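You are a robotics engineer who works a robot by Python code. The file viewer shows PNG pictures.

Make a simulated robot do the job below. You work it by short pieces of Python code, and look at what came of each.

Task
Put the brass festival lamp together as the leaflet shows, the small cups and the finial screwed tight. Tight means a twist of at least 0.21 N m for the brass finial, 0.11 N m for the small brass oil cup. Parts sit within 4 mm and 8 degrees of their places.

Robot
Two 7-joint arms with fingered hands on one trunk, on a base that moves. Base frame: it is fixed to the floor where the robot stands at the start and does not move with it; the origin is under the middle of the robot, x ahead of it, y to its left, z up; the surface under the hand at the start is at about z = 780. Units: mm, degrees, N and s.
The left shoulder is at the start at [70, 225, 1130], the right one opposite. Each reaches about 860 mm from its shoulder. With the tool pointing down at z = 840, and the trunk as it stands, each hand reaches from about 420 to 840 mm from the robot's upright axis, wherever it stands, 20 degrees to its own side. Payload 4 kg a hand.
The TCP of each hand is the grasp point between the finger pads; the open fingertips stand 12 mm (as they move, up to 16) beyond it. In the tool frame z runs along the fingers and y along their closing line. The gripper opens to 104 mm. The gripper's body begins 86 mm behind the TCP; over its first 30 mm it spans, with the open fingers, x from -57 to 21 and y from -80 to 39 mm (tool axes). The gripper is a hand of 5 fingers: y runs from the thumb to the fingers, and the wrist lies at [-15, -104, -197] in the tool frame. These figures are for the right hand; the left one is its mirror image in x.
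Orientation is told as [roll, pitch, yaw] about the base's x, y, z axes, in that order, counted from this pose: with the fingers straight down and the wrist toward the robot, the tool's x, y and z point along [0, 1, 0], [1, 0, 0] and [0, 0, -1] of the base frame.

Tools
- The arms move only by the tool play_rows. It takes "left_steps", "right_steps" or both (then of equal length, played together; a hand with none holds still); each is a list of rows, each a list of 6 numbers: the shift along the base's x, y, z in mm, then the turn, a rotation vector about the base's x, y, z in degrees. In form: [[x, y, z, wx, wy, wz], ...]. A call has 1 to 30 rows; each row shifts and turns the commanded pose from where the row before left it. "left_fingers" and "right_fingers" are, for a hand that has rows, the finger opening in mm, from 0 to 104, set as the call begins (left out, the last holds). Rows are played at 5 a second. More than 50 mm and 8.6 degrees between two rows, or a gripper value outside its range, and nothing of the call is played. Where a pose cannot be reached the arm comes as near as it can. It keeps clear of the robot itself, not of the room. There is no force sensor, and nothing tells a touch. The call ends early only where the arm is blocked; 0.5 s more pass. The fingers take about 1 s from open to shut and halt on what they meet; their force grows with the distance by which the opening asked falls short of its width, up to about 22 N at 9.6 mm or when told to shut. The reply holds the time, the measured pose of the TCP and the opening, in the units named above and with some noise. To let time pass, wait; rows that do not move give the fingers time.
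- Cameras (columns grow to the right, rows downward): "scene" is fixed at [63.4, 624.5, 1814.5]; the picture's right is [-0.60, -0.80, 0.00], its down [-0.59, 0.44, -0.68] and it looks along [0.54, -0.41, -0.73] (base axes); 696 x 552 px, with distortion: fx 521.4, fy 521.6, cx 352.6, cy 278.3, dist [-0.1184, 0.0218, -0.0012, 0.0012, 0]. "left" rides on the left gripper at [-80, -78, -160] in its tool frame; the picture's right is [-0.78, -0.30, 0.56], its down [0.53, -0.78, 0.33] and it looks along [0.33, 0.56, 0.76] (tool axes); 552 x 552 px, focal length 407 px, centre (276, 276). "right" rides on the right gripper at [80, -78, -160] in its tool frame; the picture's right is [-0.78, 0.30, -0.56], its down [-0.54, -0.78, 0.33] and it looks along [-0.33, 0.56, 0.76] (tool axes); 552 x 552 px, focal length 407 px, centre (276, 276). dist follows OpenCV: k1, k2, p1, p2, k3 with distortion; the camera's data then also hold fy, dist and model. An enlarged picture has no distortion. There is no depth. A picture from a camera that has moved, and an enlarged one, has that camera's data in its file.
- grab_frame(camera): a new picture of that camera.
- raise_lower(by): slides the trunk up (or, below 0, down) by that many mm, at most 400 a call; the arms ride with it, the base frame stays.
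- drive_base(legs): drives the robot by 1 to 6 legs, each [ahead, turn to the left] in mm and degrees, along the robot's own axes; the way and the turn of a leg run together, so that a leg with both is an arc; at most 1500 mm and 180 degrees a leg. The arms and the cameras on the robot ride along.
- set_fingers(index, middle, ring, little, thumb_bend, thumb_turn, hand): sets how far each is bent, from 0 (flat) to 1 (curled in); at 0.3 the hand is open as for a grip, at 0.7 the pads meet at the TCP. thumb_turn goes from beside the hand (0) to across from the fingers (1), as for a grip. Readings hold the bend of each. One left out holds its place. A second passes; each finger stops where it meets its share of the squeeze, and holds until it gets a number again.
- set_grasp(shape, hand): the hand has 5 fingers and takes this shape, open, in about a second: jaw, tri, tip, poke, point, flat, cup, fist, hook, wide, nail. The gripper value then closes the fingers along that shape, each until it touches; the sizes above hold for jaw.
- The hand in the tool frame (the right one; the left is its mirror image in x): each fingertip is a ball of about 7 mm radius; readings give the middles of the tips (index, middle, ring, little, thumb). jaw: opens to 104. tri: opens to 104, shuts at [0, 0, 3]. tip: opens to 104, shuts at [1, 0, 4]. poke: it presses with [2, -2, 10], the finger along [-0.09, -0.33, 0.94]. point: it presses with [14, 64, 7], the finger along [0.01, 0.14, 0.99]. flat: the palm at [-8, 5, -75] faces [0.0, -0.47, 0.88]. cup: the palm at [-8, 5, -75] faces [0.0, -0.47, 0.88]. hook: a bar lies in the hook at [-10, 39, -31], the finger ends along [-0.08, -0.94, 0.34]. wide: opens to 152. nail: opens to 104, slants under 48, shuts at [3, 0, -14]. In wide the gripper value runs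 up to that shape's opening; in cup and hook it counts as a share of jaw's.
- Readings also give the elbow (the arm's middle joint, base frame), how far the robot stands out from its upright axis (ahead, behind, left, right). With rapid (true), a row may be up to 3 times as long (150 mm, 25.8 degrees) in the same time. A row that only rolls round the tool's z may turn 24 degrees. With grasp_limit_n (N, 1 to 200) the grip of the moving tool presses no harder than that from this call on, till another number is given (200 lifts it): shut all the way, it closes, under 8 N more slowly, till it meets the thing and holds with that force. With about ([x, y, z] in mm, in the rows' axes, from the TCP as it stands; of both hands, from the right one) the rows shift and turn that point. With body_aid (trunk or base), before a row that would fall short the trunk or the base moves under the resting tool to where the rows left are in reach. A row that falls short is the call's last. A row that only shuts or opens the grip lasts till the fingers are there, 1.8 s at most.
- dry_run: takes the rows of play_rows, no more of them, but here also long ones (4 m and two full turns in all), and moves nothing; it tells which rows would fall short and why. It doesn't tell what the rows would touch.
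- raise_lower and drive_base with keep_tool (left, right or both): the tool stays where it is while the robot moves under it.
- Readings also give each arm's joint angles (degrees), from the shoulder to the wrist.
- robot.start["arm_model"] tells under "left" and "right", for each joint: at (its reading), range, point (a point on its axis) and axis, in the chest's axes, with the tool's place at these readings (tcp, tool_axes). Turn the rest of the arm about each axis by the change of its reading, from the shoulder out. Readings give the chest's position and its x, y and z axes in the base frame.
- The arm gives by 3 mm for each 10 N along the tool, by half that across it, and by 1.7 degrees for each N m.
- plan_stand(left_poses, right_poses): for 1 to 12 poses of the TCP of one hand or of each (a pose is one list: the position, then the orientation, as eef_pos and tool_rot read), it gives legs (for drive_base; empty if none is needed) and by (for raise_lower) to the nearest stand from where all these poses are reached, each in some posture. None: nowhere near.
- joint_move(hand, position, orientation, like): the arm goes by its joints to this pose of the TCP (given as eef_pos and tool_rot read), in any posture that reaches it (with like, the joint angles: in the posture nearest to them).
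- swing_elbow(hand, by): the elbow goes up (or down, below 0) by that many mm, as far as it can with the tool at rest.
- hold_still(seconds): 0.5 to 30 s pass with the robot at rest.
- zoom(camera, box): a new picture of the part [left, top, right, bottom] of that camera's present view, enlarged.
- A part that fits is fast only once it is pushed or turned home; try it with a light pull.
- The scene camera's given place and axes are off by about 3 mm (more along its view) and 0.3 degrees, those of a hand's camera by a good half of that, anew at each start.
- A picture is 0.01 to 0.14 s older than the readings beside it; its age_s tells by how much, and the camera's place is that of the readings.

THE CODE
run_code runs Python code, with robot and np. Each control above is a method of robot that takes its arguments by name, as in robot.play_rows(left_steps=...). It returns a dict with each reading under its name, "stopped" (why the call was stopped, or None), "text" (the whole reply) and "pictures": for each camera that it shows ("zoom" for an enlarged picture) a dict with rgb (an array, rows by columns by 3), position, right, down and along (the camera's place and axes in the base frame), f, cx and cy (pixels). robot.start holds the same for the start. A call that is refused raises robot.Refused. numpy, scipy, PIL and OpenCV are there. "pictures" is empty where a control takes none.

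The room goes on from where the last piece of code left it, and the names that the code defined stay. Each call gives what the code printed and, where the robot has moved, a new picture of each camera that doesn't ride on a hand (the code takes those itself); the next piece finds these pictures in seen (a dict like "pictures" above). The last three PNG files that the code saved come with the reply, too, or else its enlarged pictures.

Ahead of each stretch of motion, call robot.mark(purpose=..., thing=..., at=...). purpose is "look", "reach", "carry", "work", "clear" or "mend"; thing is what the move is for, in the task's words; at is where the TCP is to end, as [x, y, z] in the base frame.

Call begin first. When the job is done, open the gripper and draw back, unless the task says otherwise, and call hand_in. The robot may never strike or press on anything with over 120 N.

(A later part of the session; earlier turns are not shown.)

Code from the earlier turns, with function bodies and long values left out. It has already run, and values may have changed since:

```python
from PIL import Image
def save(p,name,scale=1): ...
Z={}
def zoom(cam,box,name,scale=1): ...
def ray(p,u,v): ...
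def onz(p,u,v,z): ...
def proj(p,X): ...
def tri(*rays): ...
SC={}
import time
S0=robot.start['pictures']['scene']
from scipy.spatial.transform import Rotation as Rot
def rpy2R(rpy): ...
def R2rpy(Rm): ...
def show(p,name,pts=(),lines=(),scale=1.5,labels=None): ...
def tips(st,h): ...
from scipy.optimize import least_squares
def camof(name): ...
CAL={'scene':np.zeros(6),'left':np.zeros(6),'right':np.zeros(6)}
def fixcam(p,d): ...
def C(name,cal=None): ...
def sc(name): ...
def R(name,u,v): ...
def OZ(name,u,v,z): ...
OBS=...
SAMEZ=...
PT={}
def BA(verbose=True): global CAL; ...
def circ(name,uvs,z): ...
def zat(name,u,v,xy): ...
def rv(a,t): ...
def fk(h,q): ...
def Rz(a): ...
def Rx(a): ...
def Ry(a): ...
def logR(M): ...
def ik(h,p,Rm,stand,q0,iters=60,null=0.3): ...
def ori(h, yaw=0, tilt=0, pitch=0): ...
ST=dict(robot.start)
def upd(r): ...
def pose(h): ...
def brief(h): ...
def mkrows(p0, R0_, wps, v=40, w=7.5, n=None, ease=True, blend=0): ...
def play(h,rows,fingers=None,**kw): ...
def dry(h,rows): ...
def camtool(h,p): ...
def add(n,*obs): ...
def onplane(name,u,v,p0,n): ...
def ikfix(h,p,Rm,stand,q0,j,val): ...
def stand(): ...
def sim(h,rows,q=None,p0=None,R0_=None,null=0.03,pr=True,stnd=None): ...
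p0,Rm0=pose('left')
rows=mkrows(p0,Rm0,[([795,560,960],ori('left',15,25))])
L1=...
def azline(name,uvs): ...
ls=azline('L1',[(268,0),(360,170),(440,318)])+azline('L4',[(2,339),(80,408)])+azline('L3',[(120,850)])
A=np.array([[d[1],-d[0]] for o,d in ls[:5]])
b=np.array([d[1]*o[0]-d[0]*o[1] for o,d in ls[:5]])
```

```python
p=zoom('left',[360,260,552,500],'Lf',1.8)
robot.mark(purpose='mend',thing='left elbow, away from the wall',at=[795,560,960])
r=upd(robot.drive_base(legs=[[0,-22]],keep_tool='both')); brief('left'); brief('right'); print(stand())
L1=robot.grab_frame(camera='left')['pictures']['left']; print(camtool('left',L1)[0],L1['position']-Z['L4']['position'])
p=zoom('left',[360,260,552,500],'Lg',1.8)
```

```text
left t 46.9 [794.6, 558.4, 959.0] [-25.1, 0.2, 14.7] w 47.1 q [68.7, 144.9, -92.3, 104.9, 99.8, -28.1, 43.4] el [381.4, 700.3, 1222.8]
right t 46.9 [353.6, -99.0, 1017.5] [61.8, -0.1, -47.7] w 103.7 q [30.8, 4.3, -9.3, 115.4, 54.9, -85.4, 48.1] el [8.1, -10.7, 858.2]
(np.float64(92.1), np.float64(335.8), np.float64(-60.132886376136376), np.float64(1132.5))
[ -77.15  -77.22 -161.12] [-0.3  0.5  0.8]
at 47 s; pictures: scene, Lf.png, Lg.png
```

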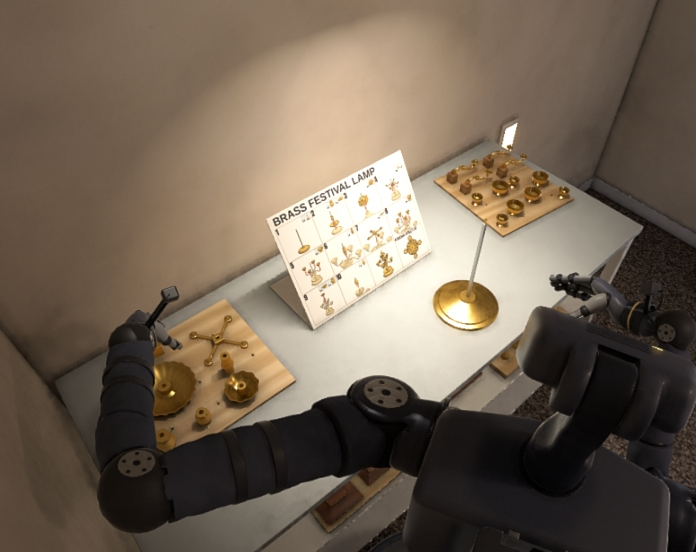

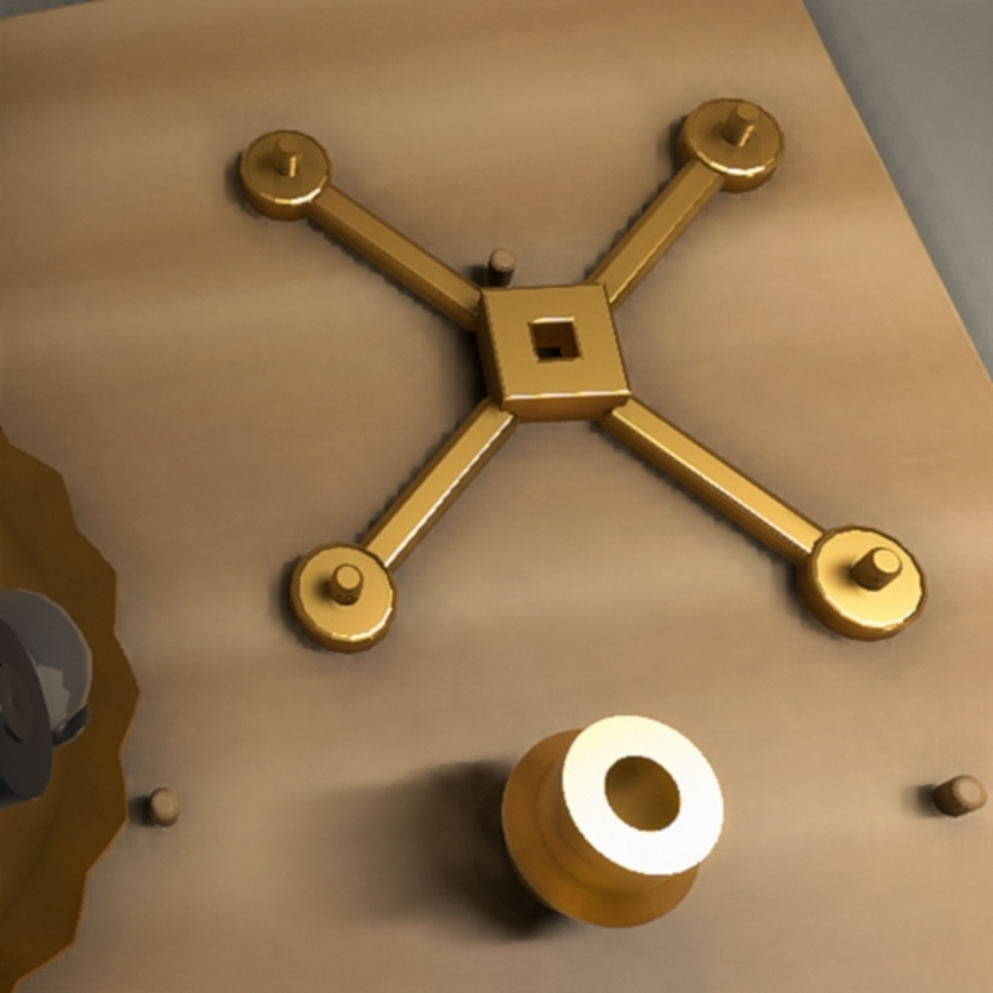

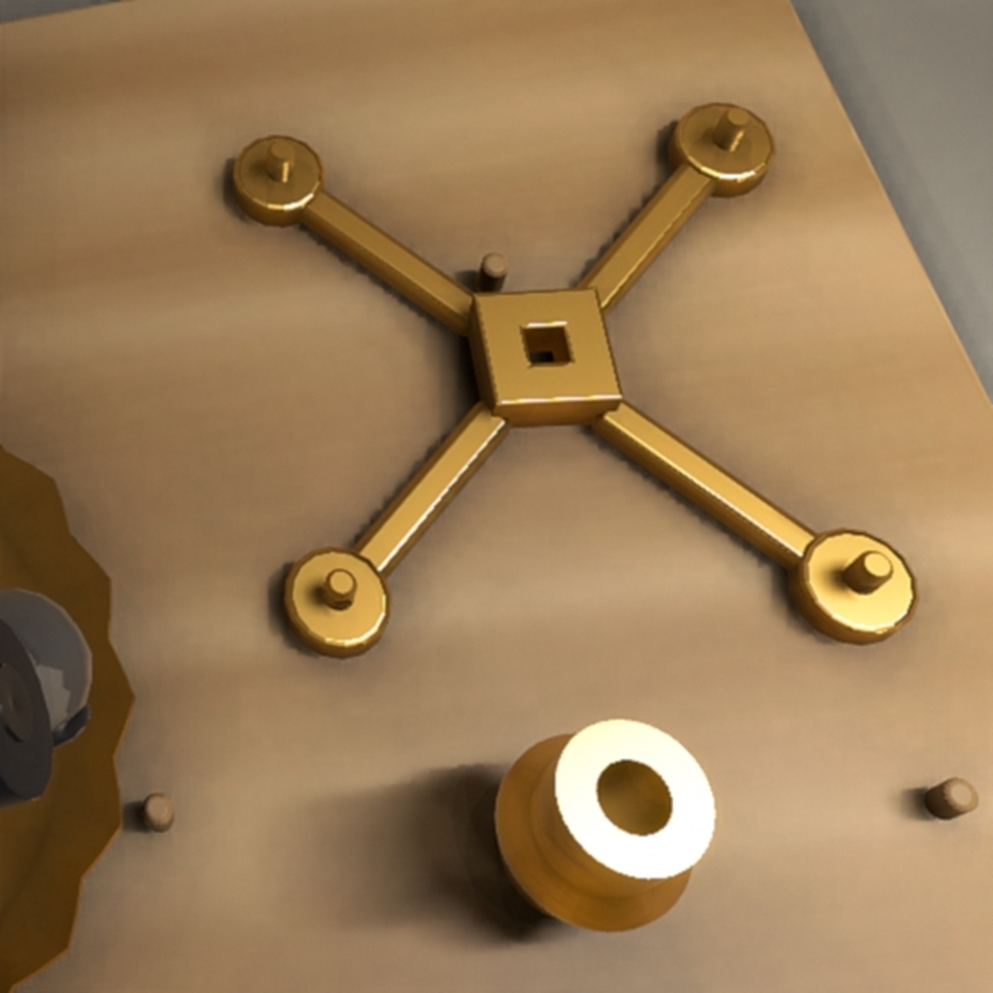

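```python
for n,a,b in [('crosshole',(555,340),(546,345)),('stud1',(744,112),(735,116)),('stud2',(287,145),(279,150)),('stud3',(885,561),(876,565)),('stud4',(346,578),(339,582)),('sleeve',(643,793),(634,797)),('pegL3',(502,260),(494,265))]:
    add(n,('Lf',*a),('Lg',*b))
    print(n,OZ('Lf',*a,PT[n][2])-OZ('Lg',*b,PT[n][2]),OZ('Lf',*a,PT[n][2])-PT[n])
# error model: each hand camera has a fixed offset in its own axes and one in the base axes
CALW={'scene':np.zeros(6),'left':np.zeros(6),'right':np.zeros(6)}
def C(name,cal=None,calw=None):
    cam=camof(name); q=fixcam(Z[name],(cal or CAL)[cam]); w=(calw or CALW)[cam]
    M=Rot.from_rotvec(w[3:],degrees=True).as_matrix()
    q['position']=q['position']+w[:3]
    for k in('right','down','along'): q[k]=M@q[k]
    return q
def BA(verbose=True):
    global CAL,CALW
    names=list(OBS); X0=[tri(*[R(*o) for o in OBS[n]])[0] for n in names]
    def un(x): return {'scene':x[:6],'left':x[6:12],'right':x[12:18]},{'scene':np.zeros(6),'left':x[18:24],'right':x[24:30]},dict(zip(names,x[30:].reshape(-1,3)))
    def res(x,detail=False):
        cal,calw,P=un(x); cams={}; out=[];det={}
        for n in names:
            for (im,u,v) in OBS[n]:
                if im not in cams: cams[im]=C(im,cal,calw)
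                c=cams[im]; s=sc(im); dist=np.linalg.norm(P[n]-c['position'])
                e=(proj(c,P[n])-np.array([u,v])/s)*dist/c['f']
                sig=np.hypot(1.2/s*dist/c['f'],0.25); out+=list(e/sig); det.setdefault(n,[]).append(round(float(np.linalg.norm(e)),2))
        out+=list(x[:6]/[2.5,2.5,4,.25,.25,.25])+list(x[6:30]/([1.5,1.5,2,.15,.15,.15]*2+[1.5,1.5,1.5,.15,.15,.15]*2))
        for g in SAMEZ:
            z=np.array([P[n][2] for n in g]); out+=list((z-z.mean())/0.2)
        out+=list((P['rodtip']-P['boss'])[:2]/0.2)
        if detail: return det
        return np.array(out)
    x0=np.r_[CAL['scene'],CAL['left'],CAL['right'],CALW['left'],CALW['right'],np.ravel(X0)]
    s=least_squares(res,x0,loss='soft_l1',f_scale=2,max_nfev=25); x=s.x
    CAL,CALW,P=un(x); PT.update(P)
    print(CAL,CALW,'cost',s.cost)
    if verbose:
        det=res(x,True)
        for n in names:
            if verbose is True or n in verbose: print(n,PT[n],det[n])
t0=time.time(); BA(); print(time.time()-t0)
```

```text
crosshole [-0.13 -0.22  0.  ] [-2.68  0.02  0.  ]
stud1 [-0.43  0.3   0.  ] [-2.23  0.07  0.  ]
stud2 [-0.42 -0.13  0.  ] [-2.53 -0.25  0.  ]
stud3 [ 0.02 -0.02  0.  ] [-2.43 -0.73  0.  ]
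stud4 [-0.3  -0.15  0.  ] [-2.88 -0.09  0.  ]
sleeve [-0.02 -0.4   0.  ] [-2.97 -0.97  0.  ]
pegL3 [-0.2  -0.01  0.  ] [-2.71 -0.4   0.  ]
{'scene': array([-0.99, -0.7 , -1.39, -0.27, -0.42,  0.07]), 'left': array([-1.78, -1.15,  0.1 ,  0.01, -0.38,  0.17]), 'right': array([-1.38, -0.38, -2.11,  0.02, -0.08, -0.14])} {'scene': array([0., 0., 0., 0., 0., 0.]), 'left': array([ 0.32, -1.44, -1.  , -0.04,  0.04,  0.11]), 'right': array([-0.58,  1.12,  0.65, -0.02,  0.01,  0.18])} cost 43.66080501053009
crosshole [851.86 450.61 803.23] [0.29, 0.21, 0.4, 0.89, 0.28, 0.37]
stud1 [895.95 401.34 805.53] [0.37, 0.45, 0.13, 0.3, 0.38]
stud2 [901.76 494.42 805.61] [0.1, 0.1, 0.08, 0.15, 0.28]
stud3 [802.56 407.   805.72] [0.08, 0.06, 0.89, 0.28, 0.26]
stud4 [808.65 500.14 805.65] [0.09, 0.21, 0.67, 0.33, 0.25]
sleeve [761.69 468.96 849.38] [0.39, 0.13, 0.22, 0.41, 0.09]
topdish [693.97 470.56 813.13] [0.1, 0.19, 0.39]
svase [677.75 574.29 829.32] [0.28, 0.18, 0.13]
pegL1 [698.93 531.19 797.5 ] [0.33, 0.29, 0.11]
pegL2 [703.15 641.59 797.42] [0.15, 0.7, 0.23]
pegL3 [872.71 455.1  797.48] [0.24, 0.39, 0.39, 0.17, 0.04]
hub [924.27 597.59 818.92] [0.18, 0.48, 0.14, 1.9]
cornL [962.43 375.59 789.9 ] [0.63, 0.33]
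A1peg [ 960.56 -535.04  841.71] [0.19, 0.4]
A2peg [ 895.75 -530.55  841.75] [0.57, 0.81]
A1ball [ 962.82 -484.43  829.5 ] [0.21, 0.3]
A2ball [ 898.22 -480.5   829.52] [0.24, 0.4]
A1cube [ 965.54 -444.22  835.12] [0.26, 0.56]
A2cube [ 901.05 -440.54  835.15] [0.14, 0.18]
A3cube [ 954.83 -602.35  835.18] [0.18, 0.25]
pegR1 [ 815.48 -442.48  797.37] [0.5, 0.53]
cornR [ 691.07 -382.11  789.91] [0.07, 0.05]
cornR2 [1006.69 -400.37  789.93] [2.41, 0.81]
leafL [744.71 244.26 781.9 ] [0.33, 0.9, 3.4]
leafR [ 770.29 -172.28  781.96] [0.27, 1.19]
dish [797.53 612.86 812.95] [0.01, 0.01]
lvase [672.04 665.78 839.08] [0.11, 0.16]
fintip [902.63 658.17 848.11] [0.11, 0.18]
rodtip [ 575.13 -111.91 1074.82] [0.05, 0.06]
boss [ 575.11 -111.96  817.77] [0.08, 0.09]
8.7786386013031
at 47 s; pictures: none, as the robot has not moved
```

```python
D=PT['dish']
def fitcirc3(name,uvs,xy):
    def f(x):
        P=np.array([OZ(name,u,v,x[0])[:2] for u,v in uvs]); return np.linalg.norm(P-np.array(xy[:2]),axis=1)-x[1]/2
    s=least_squares(f,[810,30]); return s.x.round(1),s.fun.round(1)
print('cone rim',fitcirc3('dish',[(442,470),(520,524),(600,502),(651,415),(620,354)],D))
print('boss foot',fitcirc3('dish',[(470,460),(530,482),(585,460),(610,405)],D))
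print('rim',fitcirc3('dish',[(181,473),(243,642),(420,714),(644,665),(815,515),(873,330),(803,181),(632,119),(444,156),(272,280)],D))
print('crease',fitcirc3('dish',[(262,500),(330,645),(450,672),(820,370),(760,250),(610,196)],D))
def campose(h):
    p=robot.grab_frame(camera=h)['pictures'][h]; return p
def snap(h,name,scale=1.6):
    p=campose(h); Z[name]=p; SC[name]=scale; return p
def go(h,wps,fingers=None,v=40,w=7.5,blend=0,check=True,**kw):
    p0,Rm0=pose(h); rows=mkrows(p0,Rm0,wps,v=v,w=w,blend=blend)
    if check:
        d=dry(h,rows)
        if 'every row' not in d: print('NOT MOVED:',d); return None
    r=play(h,rows,fingers,**kw); brief(h); return r
def zoomat(cam,X,half,name,scale=None):
    if cam=='scene': p=fixcam(S0,CAL['scene'])
    else: p=fixcam(campose(cam),CAL[cam])
    u,v=proj(p,X); h=half*p['f']/((np.array(X)-p['position'])@p['along'])
    W,H=(696,552) if cam=='scene' else (552,552); h=min(h,270)
    u=np.clip(u,h,W-h); v=np.clip(v,h,H-h)
    if scale is None: scale=1.3 if cam=='scene' else 1.5
    SC[name]=scale; return zoom(cam,[int(round(u-h)),int(round(v-h)),int(round(u+h)),int(round(v+h))],name,scale)
Rg=ori('left',15,25); G=np.r_[D[:2],809.5]-Rg@[0,0,3]*[1,1,0]
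robot.mark(purpose='reach',thing='large brass dish',at=list(G))
go('left',[(G+[0,0,28],Rg)],v=30)
print(ST['left_fingertips'],camtool('left',campose('left'))[0])
p=zoomat('left',D+[0,0,8],55,'Lh',1.8); show(C('Lh'),'Lh',list(tips(ST,'left'))+[D],scale=1.8)
p=zoomat('scene',D+[0,0,8],70,'s1'); show(C('s1'),'s1',list(tips(ST,'left'))+[D],scale=1.3)
```

```text
cone rim (array([792.3,  44.1]), array([-0. , -0.4,  0.5, -0.3,  0.2]))
boss foot (array([798.2,  30.6]), array([ 0.4, -0.1,  0.4, -0.6]))
rim (array([804.1, 143. ]), array([ 0.3,  0.2,  0.1,  0.2, -0.4, -0.2,  0.4,  0.3, -0.2, -0.5]))
crease (array([794.2, 116.1]), array([ 0.2,  1.9, -0.9, -0.3, -0.8,  0. ]))
left t 48.6 [798.2, 615.8, 836.1] [-25.0, -0.3, 14.9] w 47.1 q [86.0, 141.4, -112.7, 92.1, 101.3, -21.2, 26.1] el [394.0, 710.4, 1142.3]
[[-8.8, 31.2, 3.6], [9.0, 30.5, 2.5], [24.4, -6.8, -54.5], [35.7, -8.4, -62.0], [-0.2, -31.6, 2.7]] [ -80.44  -76.17 -161.32]
at 49 s; pictures: scene, Lh.png, s1.png
```

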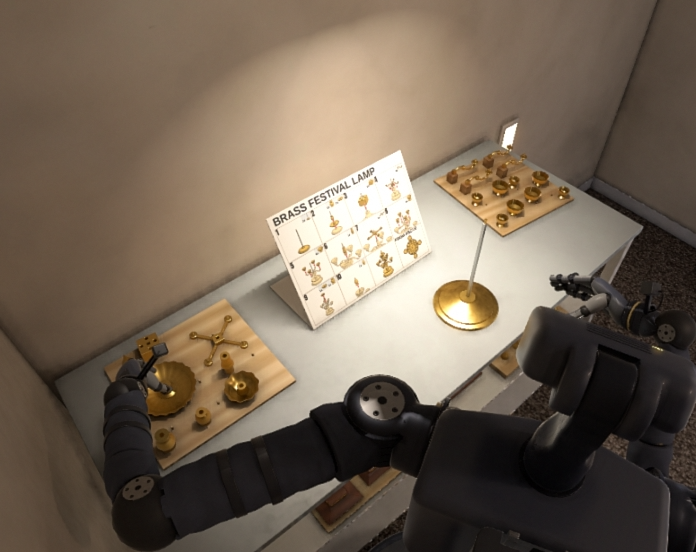

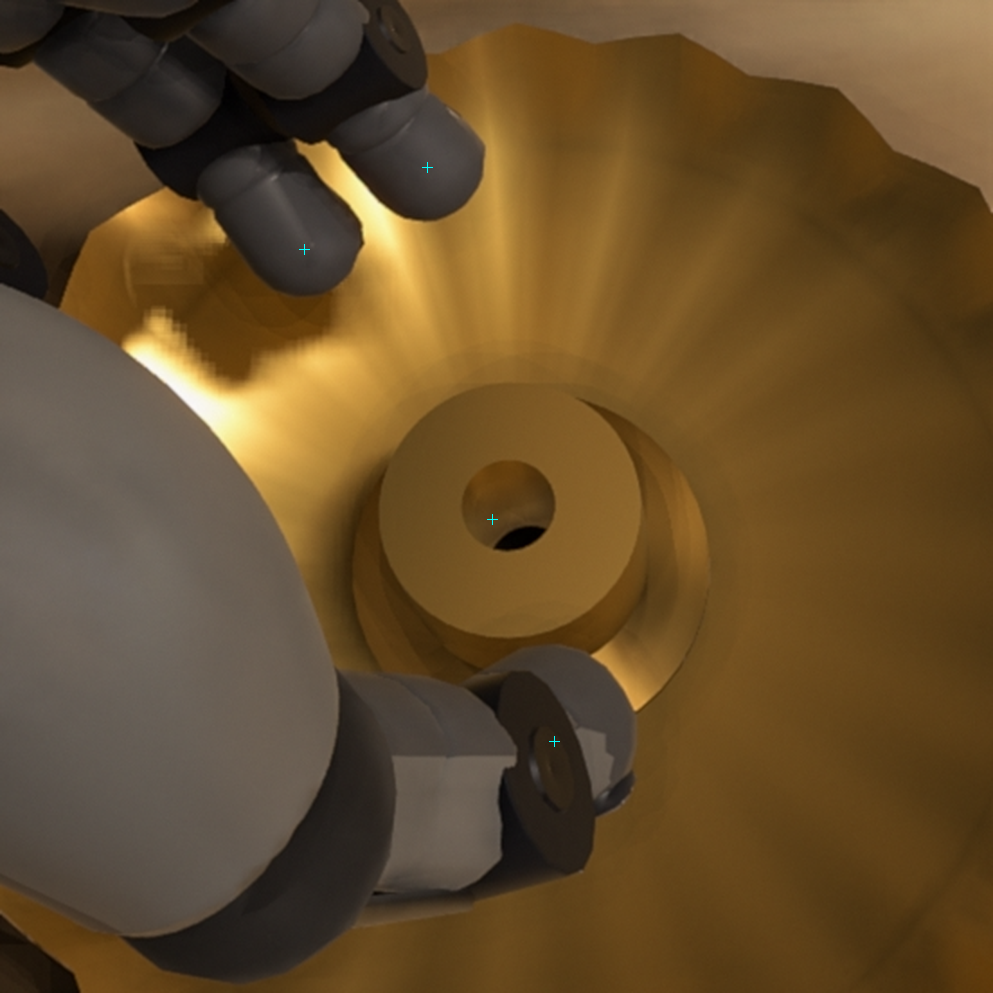

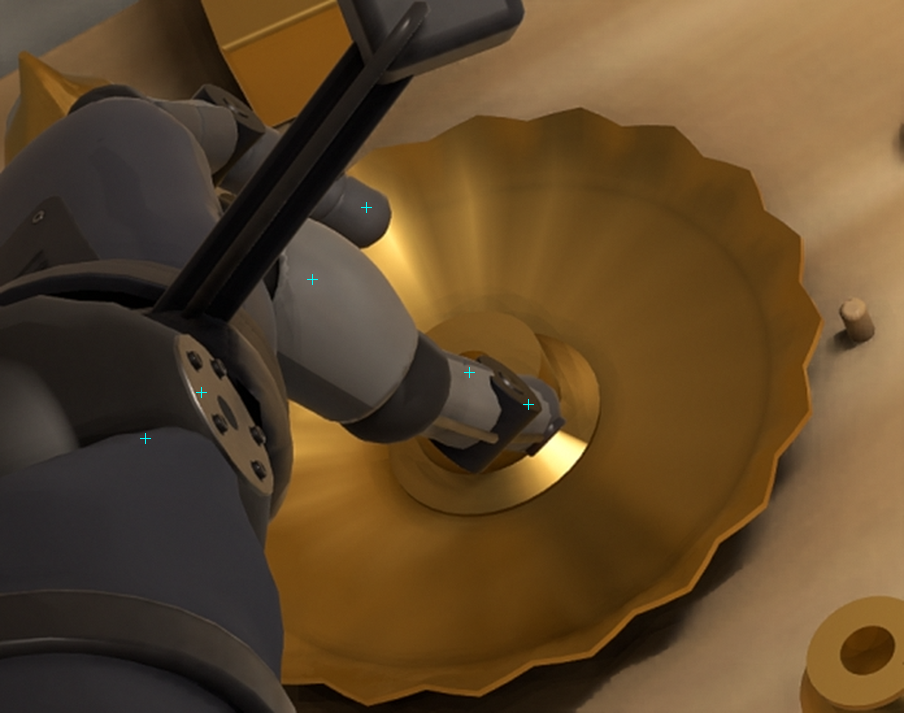

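```python
c0=campose('left')['position']; print(c0,Z['Lh']['position'])
r=upd(robot.hold_still(seconds=0.5)); brief('left'); p=campose('left'); print(p['position'],camtool('left',p)[0],ST['chest position'])
def fkw(h):
    pp,RR,_,_=fk(h,ST[h+'_joint angles']); A=np.array(ST['chest axes']).T; return A@pp+ST['chest position'],R2rpy(A@RR)
print(fkw('left'),G+[0,0,28])
print(OZ('Lh',509,506,D[2]),circ('Lh',[(379,508),(510,382),(641,505),(510,637),(417,418),(603,598),(600,415),(418,600)],D[2]))
```

```text
[ 724.9  591.4 1015.9] [ 724.9  591.4 1015.9]
left t 49.1 [798.1, 616.0, 836.3] [-25.0, -0.3, 14.9] w 47.1 q [85.9, 141.4, -112.7, 92.2, 101.2, -21.1, 26.3] el [391.7, 710.1, 1140.7]
[ 724.8  591.5 1016.2] [ -80.57  -76.19 -161.37] [92.0, 335.8, 1132.5]
(array([797.03, 616.1 , 838.53]), array([-25.07,  -0.24,  14.99])) [797.2  614.09 837.5 ]
[798.94 610.89 812.95] (array([799.19, 610.97, 812.95]), np.float64(30.1), array([-0. , -0.1,  0. ,  0. ,  0.3,  0.1, -0.1, -0.2]))
at 49 s; pictures: scene
```

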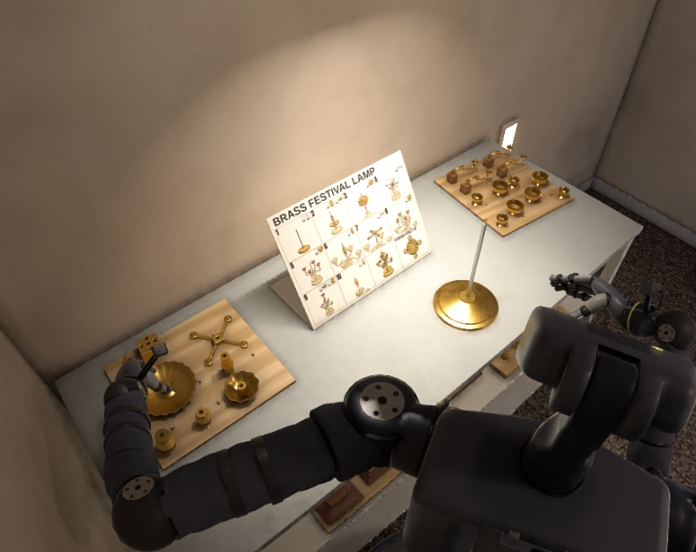

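```python
add('dish',('Lh',509,506))
TP={}
for ns,P,rp in [(['L0','La','Lb','Lc'],(508.85,447.0,1029.0),(-0.2,0,0)),(['L1','Ld','Le'],(490.4,468.7,1174.0),(-14.7,-10.05,35.05)),(['L3'],(772.4,327.4,1273.9),(-14.7,-10.1,-9.3)),(['L4','Lf'],(794.9,559.4,958.5),(-24.9,0.2,14.8)),(['Lg'],(794.6,558.4,959.0),(-25.1,0.2,14.7)),(['Lh'],(798.15,615.9,836.2),(-25,-0.3,14.9)),(['R0','Ra'],(467.8,-401.5,1066.2),(-0.1,0.1,0)),(['Rtip','Rbot'],(353.3,-100.0,1019.2),(62.0,-0.1,-47.4))]:
    for n in ns: TP[n]=(np.array(P),rpy2R(rp))
def orth(M): U,_,Vt=np.linalg.svd(M); return U@Vt
MNT={'left':(np.array([-80,-77.5,-160.3]),orth(np.array([[-777,535,332.5],[-297,-776.5,555.5],[555,333.5,762]]))),'right':(np.array([80,-77.5,-160.3]),orth(np.array([[-777,-535,-332.5],[297,-776.5,555.5],[-555,333.5,762]])))}
for n in TP:
    p=Z[n]; P,Rm=TP[n]; c,M=MNT[camof(n)]
    if n in('L0','L1','L3','L4','Lg','Lh','R0','Rtip'): print(n,p['position']-(P+Rm@c),np.degrees(logR(orth(np.c_[p['right'],p['down'],p['along']])@(Rm@M).T)))
MODE={'pos':0.0,'rot':0.0}
def C(name,cal=None,calw=None):
    cam=camof(name); p=dict(Z[name])
    if cam!='scene' and name in TP:
        P,Rm=TP[name]; c,M=MNT[cam]; Mg=orth(np.c_[p['right'],p['down'],p['along']])
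        p['position']=p['position']+MODE['pos']*(P+Rm@c-p['position'])
        p['right'],p['down'],p['along']=(Rot.from_rotvec(MODE['rot']*logR(Rm@M@Mg.T)).as_matrix()@Mg).T
    q=fixcam(p,(cal or CAL)[cam]); w=(calw or CALW)[cam]
    M=Rot.from_rotvec(w[3:],degrees=True).as_matrix()
    q['position']=q['position']+w[:3]
    for k in('right','down','along'): q[k]=M@q[k]
    return q
for a,b in [(0,0),(1,0),(1,1)]:
    MODE.update(pos=a,rot=b); print(a,b); BA(['dish','hub','sleeve','stud3','rodtip','leafL','boss'])
```

```text
L0 [-0.25  1.64 -0.78] [ 0.27 -0.01  0.01]
L1 [0.64 2.55 0.86] [ 0.04 -0.08 -0.06]
L3 [0.47 2.02 0.35] [-0.02  0.07 -0.03]
L4 [-0.67  2.14 -0.75] [0.06 0.01 0.13]
Lg [-0.47  2.91 -0.47] [ 0.05 -0.12 -0.04]
Lh [1.33 0.27 1.02] [0.06 0.05 0.09]
R0 [ 0.72  0.22 -0.2 ] [-0.05 -0.12 -0.06]
Rtip [ 1.17  1.05 -0.06] [-0.05  0.17  0.01]
0 0
{'scene': array([-0.96, -0.23, -0.77, -0.25, -0.41,  0.08]), 'left': array([-1.91, -1.15,  0.62,  0.06, -0.33,  0.23]), 'right': array([-1.3 , -0.23, -1.66, -0.  , -0.08, -0.14])} {'scene': array([0., 0., 0., 0., 0., 0.]), 'left': array([ 0.33, -1.06, -0.79, -0.18,  0.05,  0.14]), 'right': array([-0.53,  0.74,  0.64, -0.03,  0.01,  0.15])} cost 53.68041661630956
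stud3 [803.14 406.3  804.91] [0.12, 0.11, 0.8, 0.29, 0.28]
sleeve [762.17 468.49 848.68] [0.24, 0.1, 0.36, 0.28, 0.23]
hub [925.33 596.94 817.69] [0.15, 0.39, 0.12, 1.72]
leafL [745.31 243.42 781.11] [0.42, 0.75, 3.79]
dish [800.08 612.   809.87] [0.34, 1.22, 0.92]
rodtip [ 575.28 -112.46 1074.34] [0.04, 0.07]
boss [ 575.27 -112.52  817.33] [0.08, 0.1]
1 0
{'scene': array([-0.9 , -1.57,  0.02, -0.25, -0.37,  0.2 ]), 'left': array([-1.31, -2.11,  1.07,  0.1 , -0.25,  0.16]), 'right': array([-1.63, -0.17, -1.31,  0.  , -0.08, -0.11])} {'scene': array([0., 0., 0., 0., 0., 0.]), 'left': array([-0.23, -0.71, -1.26,  0.13, -0.03,  0.03]), 'right': array([-0.28,  0.69,  0.83, -0.05, -0.03,  0.09])} cost 48.62257057581631
stud3 [804.36 404.79 805.67] [0.12, 0.03, 1.0, 0.31, 0.79]
sleeve [763.53 466.81 849.34] [0.32, 0.09, 0.05, 0.2, 0.4]
hub [926.28 595.01 819.39] [0.23, 0.54, 0.08, 1.17]
leafL [745.67 242.27 782.26] [0.27, 0.78, 3.06]
dish [798.04 610.42 814.97] [0.35, 0.75, 0.38]
rodtip [ 575.43 -113.73 1074.57] [0.06, 0.07]
boss [ 575.44 -113.77  817.37] [0.17, 0.12]
1 1
{'scene': array([ 0.44, -0.37,  0.2 , -0.22, -0.4 ,  0.06]), 'left': array([-1.08, -0.11,  1.35,  0.03, -0.17, -0.03]), 'right': array([-0.25,  0.27, -1.22, -0.02,  0.03, -0.11])} {'scene': array([0., 0., 0., 0., 0., 0.]), 'left': array([ 0.09, -0.55, -0.85,  0.22, -0.08, -0.02]), 'right': array([-0.09,  0.76,  0.77, -0.07, -0.06,  0.15])} cost 44.45107981789212
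stud3 [802.84 404.34 805.13] [0.09, 0.11, 1.06, 0.5, 0.69]
sleeve [761.98 466.42 848.59] [0.24, 0.15, 0.03, 0.56, 0.46]
hub [924.75 594.85 817.97] [0.17, 0.31, 0.05, 2.49]
leafL [744.97 241.7  781.61] [0.4, 0.59, 1.65]
dish [797.31 610.19 812.64] [0.14, 0.44, 0.3]
rodtip [ 575.39 -114.6  1074.22] [0.08, 0.07]
boss [ 575.37 -114.68  817.29] [0.1, 0.11]
at 49 s; pictures: none, as the robot has not moved
```

```python
def zoom(cam,box,name,scale=1):
    p=robot.zoom(camera=cam,box=box)['pictures']['zoom']; Z[name]=p; SC[name]=scale; save(p,name+'.png',scale)
    if cam!='scene': TP[name]=pose(cam)
    return p
def snap(h,name,scale=1.6):
    p=campose(h); Z[name]=p; SC[name]=scale; TP[name]=pose(h); save(p,name+'.png',scale); return p
print(proj(C('Lh'),tips(ST,'left')[[0,1,4]])*1.8)
D=PT['dish']; G=np.r_[D[:2],809.0]-Rg@[0,0,3]*[1,1,0]; print(G)
robot.mark(purpose='reach',thing='large brass dish',at=list(G))
go('left',[(G+[0,0,12],Rg),(G,Rg)],v=12)
p=zoomat('left',D,50,'Li',1.5); show(C('Li'),'Li',list(tips(ST,'left'))+[D],scale=1.5)
P,_=pose('left'); print('off',G-P)
def grip(h,limit=200,w=0,n=1):
    r=play(h,[[0]*6]*n,fingers=w,grasp_limit_n=limit); brief(h); print(ST[h+'_fingertips'],ST[h+'_bend']); return r
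if np.linalg.norm(G-P)<2.5:
    grip('left',200)
    p=zoomat('left',D,50,'Lj',1.5); show(C('Lj'),'Lj',list(tips(ST,'left'))+[D],scale=1.5)
```

```text
[[419.05 149.64]
 [294.86 232.42]
 [547.25 723.57]]
[796.98 611.41 809.  ]
left t 50.2 [797.8, 609.2, 808.7] [-25.3, 0.3, 15.1] w 47.1 q [88.3, 139.9, -117.3, 91.0, 99.9, -18.2, 26.9] el [400.4, 708.9, 1127.8]
off [-0.82  2.21  0.3 ]
left t 51.9 [797.2, 609.5, 810.4] [-25.2, 0.0, 15.0] w 23.6 q [88.0, 139.9, -117.2, 91.1, 99.7, -18.0, 27.2] el [397.5, 706.2, 1131.3]
[[-9.1, 17.4, 4.0], [9.6, 20.0, 3.3], [24.9, -6.3, -60.5], [36.0, -7.6, -66.3], [-0.8, -19.5, 2.9]] [0.62, 0.61, 0.98, 0.99, 0.61, 1.0]
at 52 s; pictures: scene, Li.png, Lj.png
```

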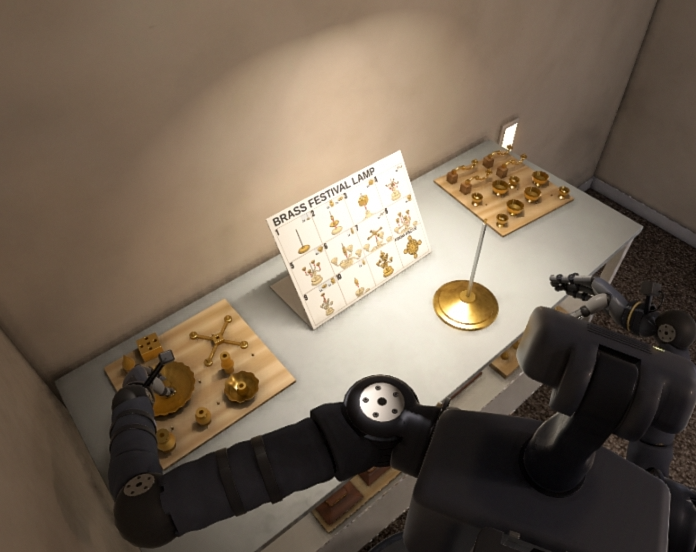

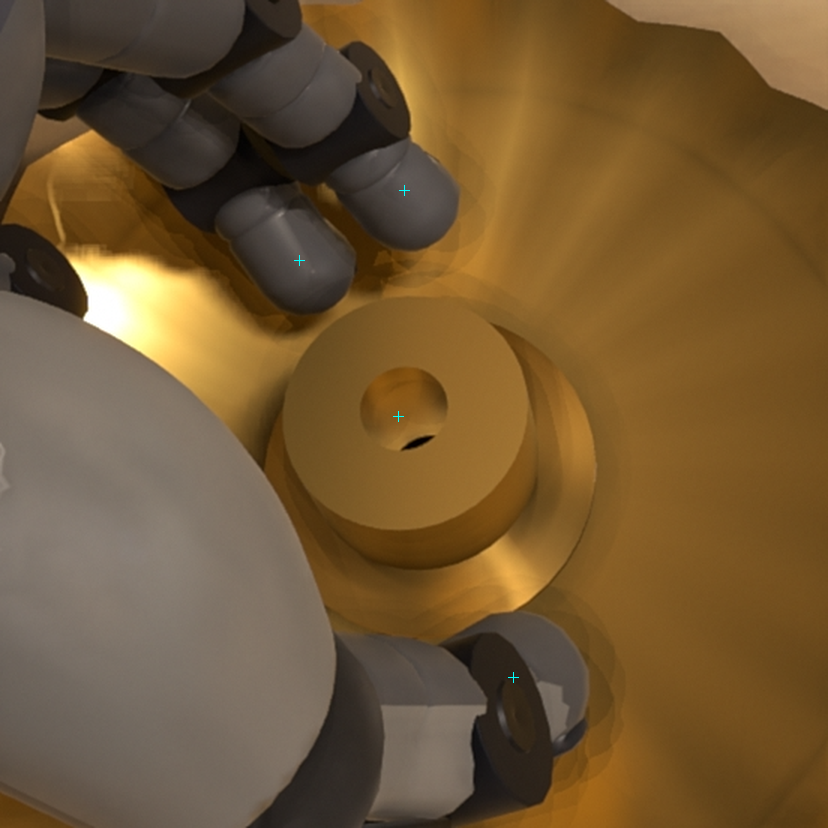

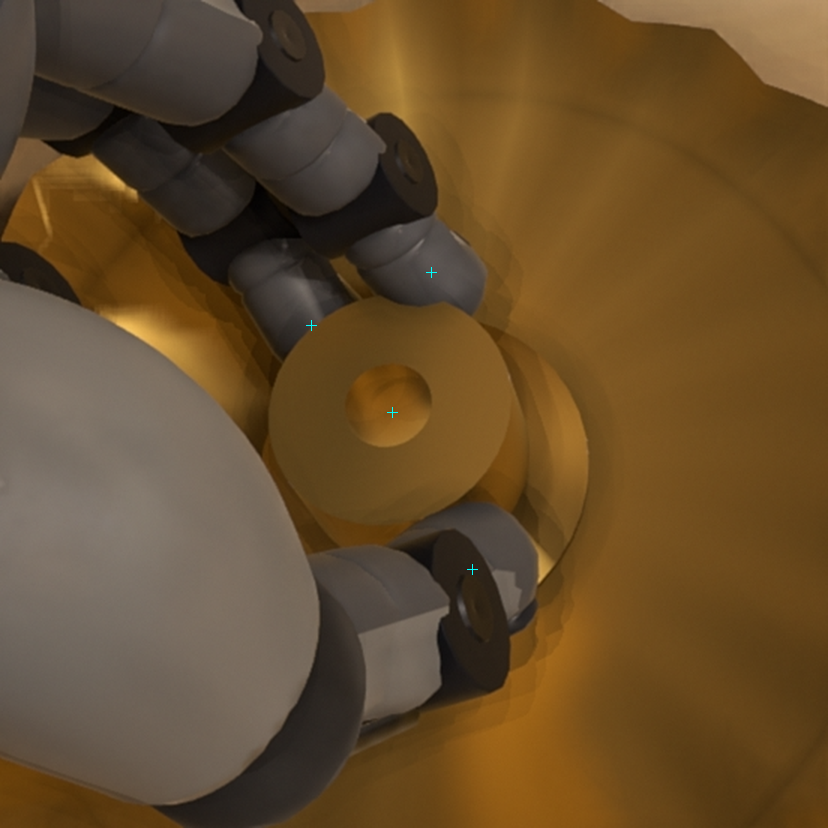

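```python
robot.mark(purpose='carry',thing='large brass dish',at=[575,-114,1110])
P,Rm=pose('left')
go('left',[(P+[0,0,20],None),(P+[-8,-12,70],None)],v=14)
print(ST['left_fingertips'])
P,Rm=pose('left')
p=zoomat('left',P,95,'Lk',1.8)
p=zoomat('scene',P,85,'s1',1.5)
```

```text
left t 53.7 [789.5, 597.9, 880.2] [-25.1, 0.2, 15.0] w 21.2 q [78.0, 143.7, -106.2, 99.0, 99.8, -22.2, 33.7] el [382.4, 707.7, 1178.8]
[[-9.4, 16.0, 3.5], [8.7, 18.8, 3.1], [25.1, -5.3, -65.7], [37.5, -5.8, -70.8], [0.0, -18.9, 3.2]]
at 54 s; pictures: scene, Lk.png, s1.png
```

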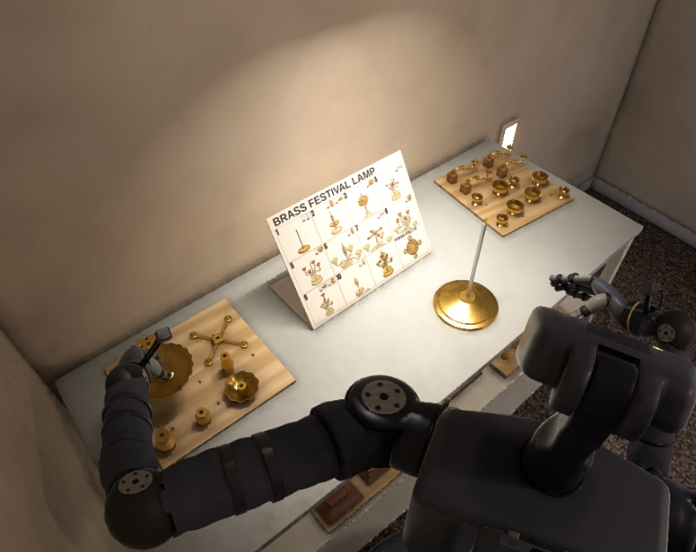

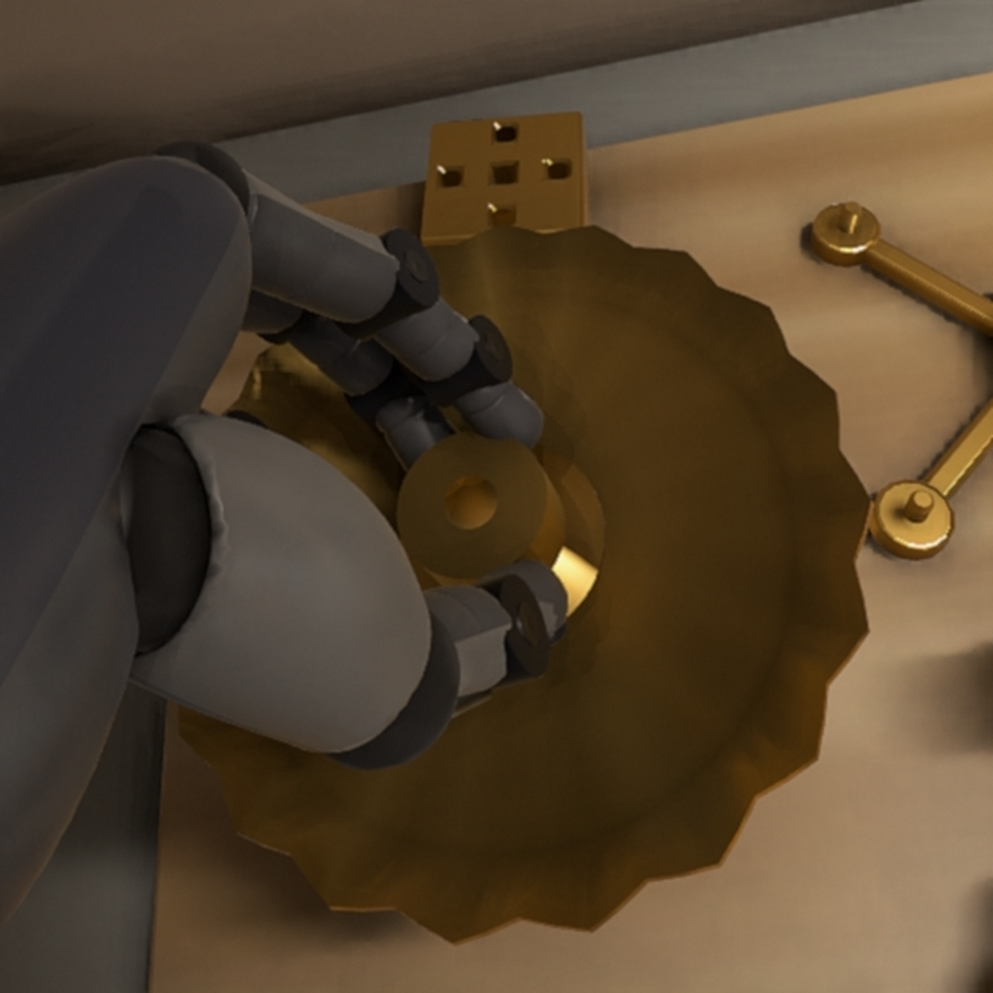

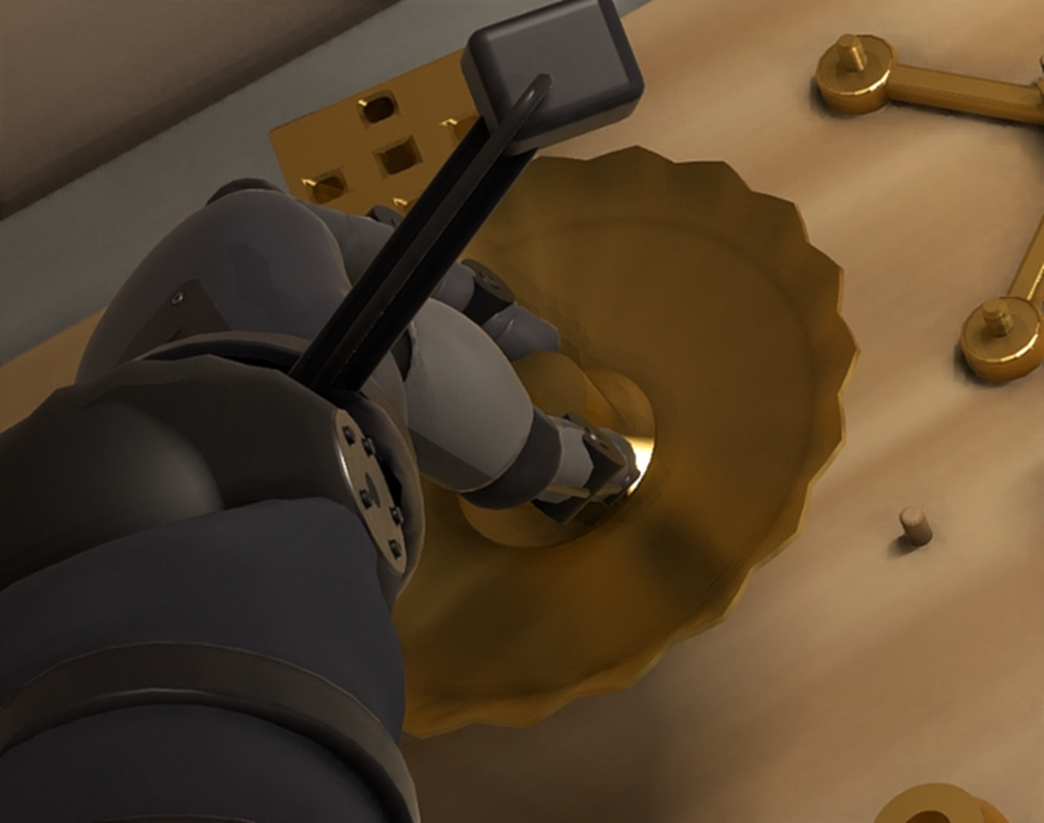

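```python
def fitdish(obs,c0,rad=71.5,dz=-8.7,top=()):
    def f(x):
        n=np.array([x[3],x[4],1.]); n/=np.linalg.norm(n); cc=x[:3]+n*dz; out=[]
        for name,uvs in obs:
            for uv in uvs:
                X=onplane(name,*uv,cc,n); out.append(np.linalg.norm(X-cc)-rad)
        for name,uv in top:
            X=onplane(name,*uv,x[:3],n); out+=list((X-x[:3])*2)
        return np.array(out)
    s=least_squares(f,np.r_[c0,0,0]); x=s.x; n=np.array([x[3],x[4],1.]); n/=np.linalg.norm(n)
    return x[:3],n,s.fun.round(1)
pk=[(510,226),(593,225),(684,253),(769,307),(835,390),(869,497),(868,631),(817,761),(721,864),(594,931),(455,944),(330,909),(238,834)]
ps=[(637,146),(724,162),(794,203),(842,269),(858,350),(844,443),(802,533),(724,621),(628,688),(520,726),(420,739)]
P,Rm=pose('left')
for obs in ([('Lk',pk)],[('Lk',pk),('s1',ps)]):
    c,n,f=fitdish(obs,P,top=[('Lk',(470,502))]); print(c,n,np.degrees(np.arccos(n[2])),f); print('tool',Rm.T@(c-P),Rm.T@n)
```

```text
[790.44 600.57 881.6 ] [0.01 0.13 0.99] 7.35188317830427 [-0.2  0.4 -0.2  0.1  0.2 -0.3 -0.   0.2 -0.1 -0.  -0.2  0.2  0.1 -0.  -0.1  0. ]
tool [ 1.51  1.59 -2.26] [-0.31  0.04 -0.95]
[790.39 600.75 881.02] [0.   0.13 0.99] 7.352291660558761 [-0.2  0.5  0.   0.4  0.5 -0.   0.2  0.3 -0.1  0.  -0.1  0.2  0.2 -0.5 -0.4 -0.3 -0.1 -0.3 -0.2  0.3  0.1  0.2 -0.3  0.6  0.5 -0.3  0. ]
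tool [ 1.93  1.6  -1.82] [-0.31  0.03 -0.95]
at 54 s; pictures: none, as the robot has not moved
```

```python
held={'c':Rm.T@(c-P),'n':Rm.T@n}
snap('left','Ll'); 
n25=np.array([0,0,1.])
show(C('Ll'),'Ll',[c+n*h for h in range(0,161,20)]+[c+n25*h for h in range(20,161,20)],scale=1.6,labels=list(range(0,161,20))+list(range(20,161,20)))
p=zoomat('scene',P+[0,0,60],150,'s2',1.5)
show(C('s2'),'s2',[c+n*h for h in range(0,221,20)],scale=1.5,labels=list(range(0,221,20)))
```

```text
at 54 s; pictures: Ll.png, s2.png
```

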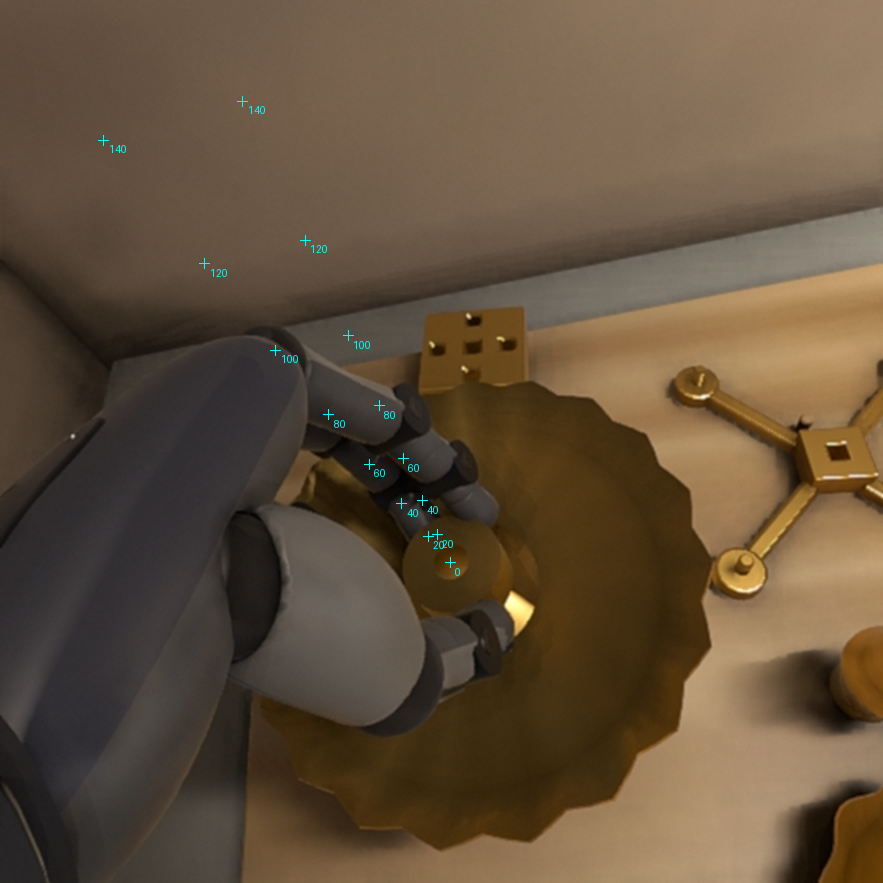

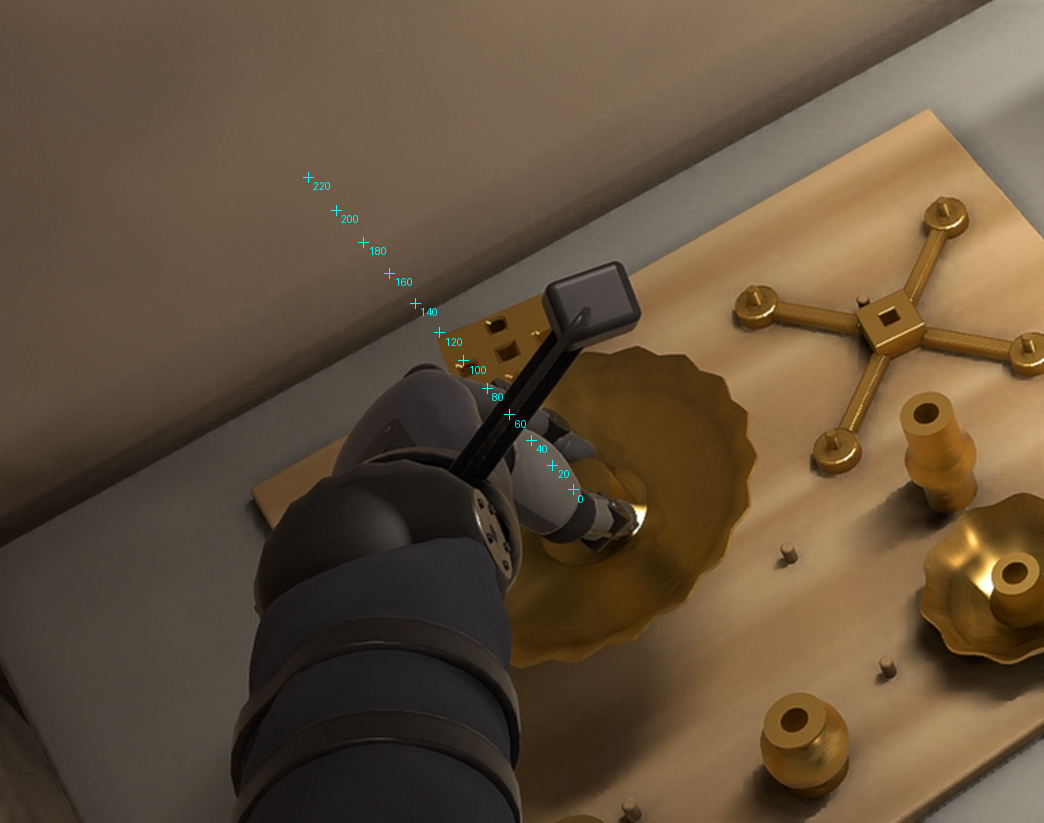

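```python
def align(a,b):
    a=a/np.linalg.norm(a); v=np.cross(a,b); s=np.linalg.norm(v)
    return np.eye(3) if s<1e-9 else rv(v/s,np.arctan2(s,a@b))
def heldpose(h,top,yaw,tilt=25,hd_=None):
    hd_=hd_ or held; Rm=ori(h,yaw,tilt); Rm=align(Rm@hd_['n'],np.array([0,0,1.]))@Rm
    return np.array(top)-Rm@hd_['c'],Rm
ROD=PT['rodtip'].copy()
Pt,Rt=heldpose('left',ROD+[0,0,40],-70); print(Pt,R2rpy(Rt))
P,Rm=pose('left')
wps=[([720,480,1020],heldpose('left',ROD,0)[1]),([620,230,1140],heldpose('left',ROD,-35)[1]),(Pt+[0,30,15],Rt),(Pt,Rt)]
rows=mkrows(P,Rm,wps,v=36,blend=2); print(len(rows),dry('left',rows))
robot.mark(purpose='carry',thing='large brass dish',at=list(Pt))
play('left',rows); brief('left'); print(ST['left_fingertips'])
P,Rm=pose('left')
p=zoomat('left',P,95,'Lk',1.8)
p=zoomat('scene',P,85,'s1',1.5)
p=zoomat('right',ROD+[0,0,20],85,'Rk',1.8)
```

```text
[ 572.6  -113.95 1113.04] [-18.01  -1.74 -70.11]
25 left hand would fall short: row 3, 4, 5, 6, 7, 8, 9, 10, 11, 12, 13, 14 (row 3: joint 2 at its end (1 is at the shoulder); short by 4.0 mm and 0.0 degrees; another posture of the arm reaches the last pose; with body_aid the robot looks for a place from which the rows are in reach)
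left t 55.7 [756.9, 545.8, 941.3] [-22.0, -0.6, 7.8] w 21.2 q [44.3, 146.5, -97.4, 112.0, 162.3, -7.2, -13.8] el [402.5, 648.6, 1321.1]
[[-9.4, 16.0, 3.5], [8.7, 18.8, 3.1], [25.1, -5.3, -65.7], [37.5, -5.8, -70.8], [-0.6, -18.7, 2.2]]
at 56 s; pictures: scene, Lk.png, s1.png, Rk.png
```

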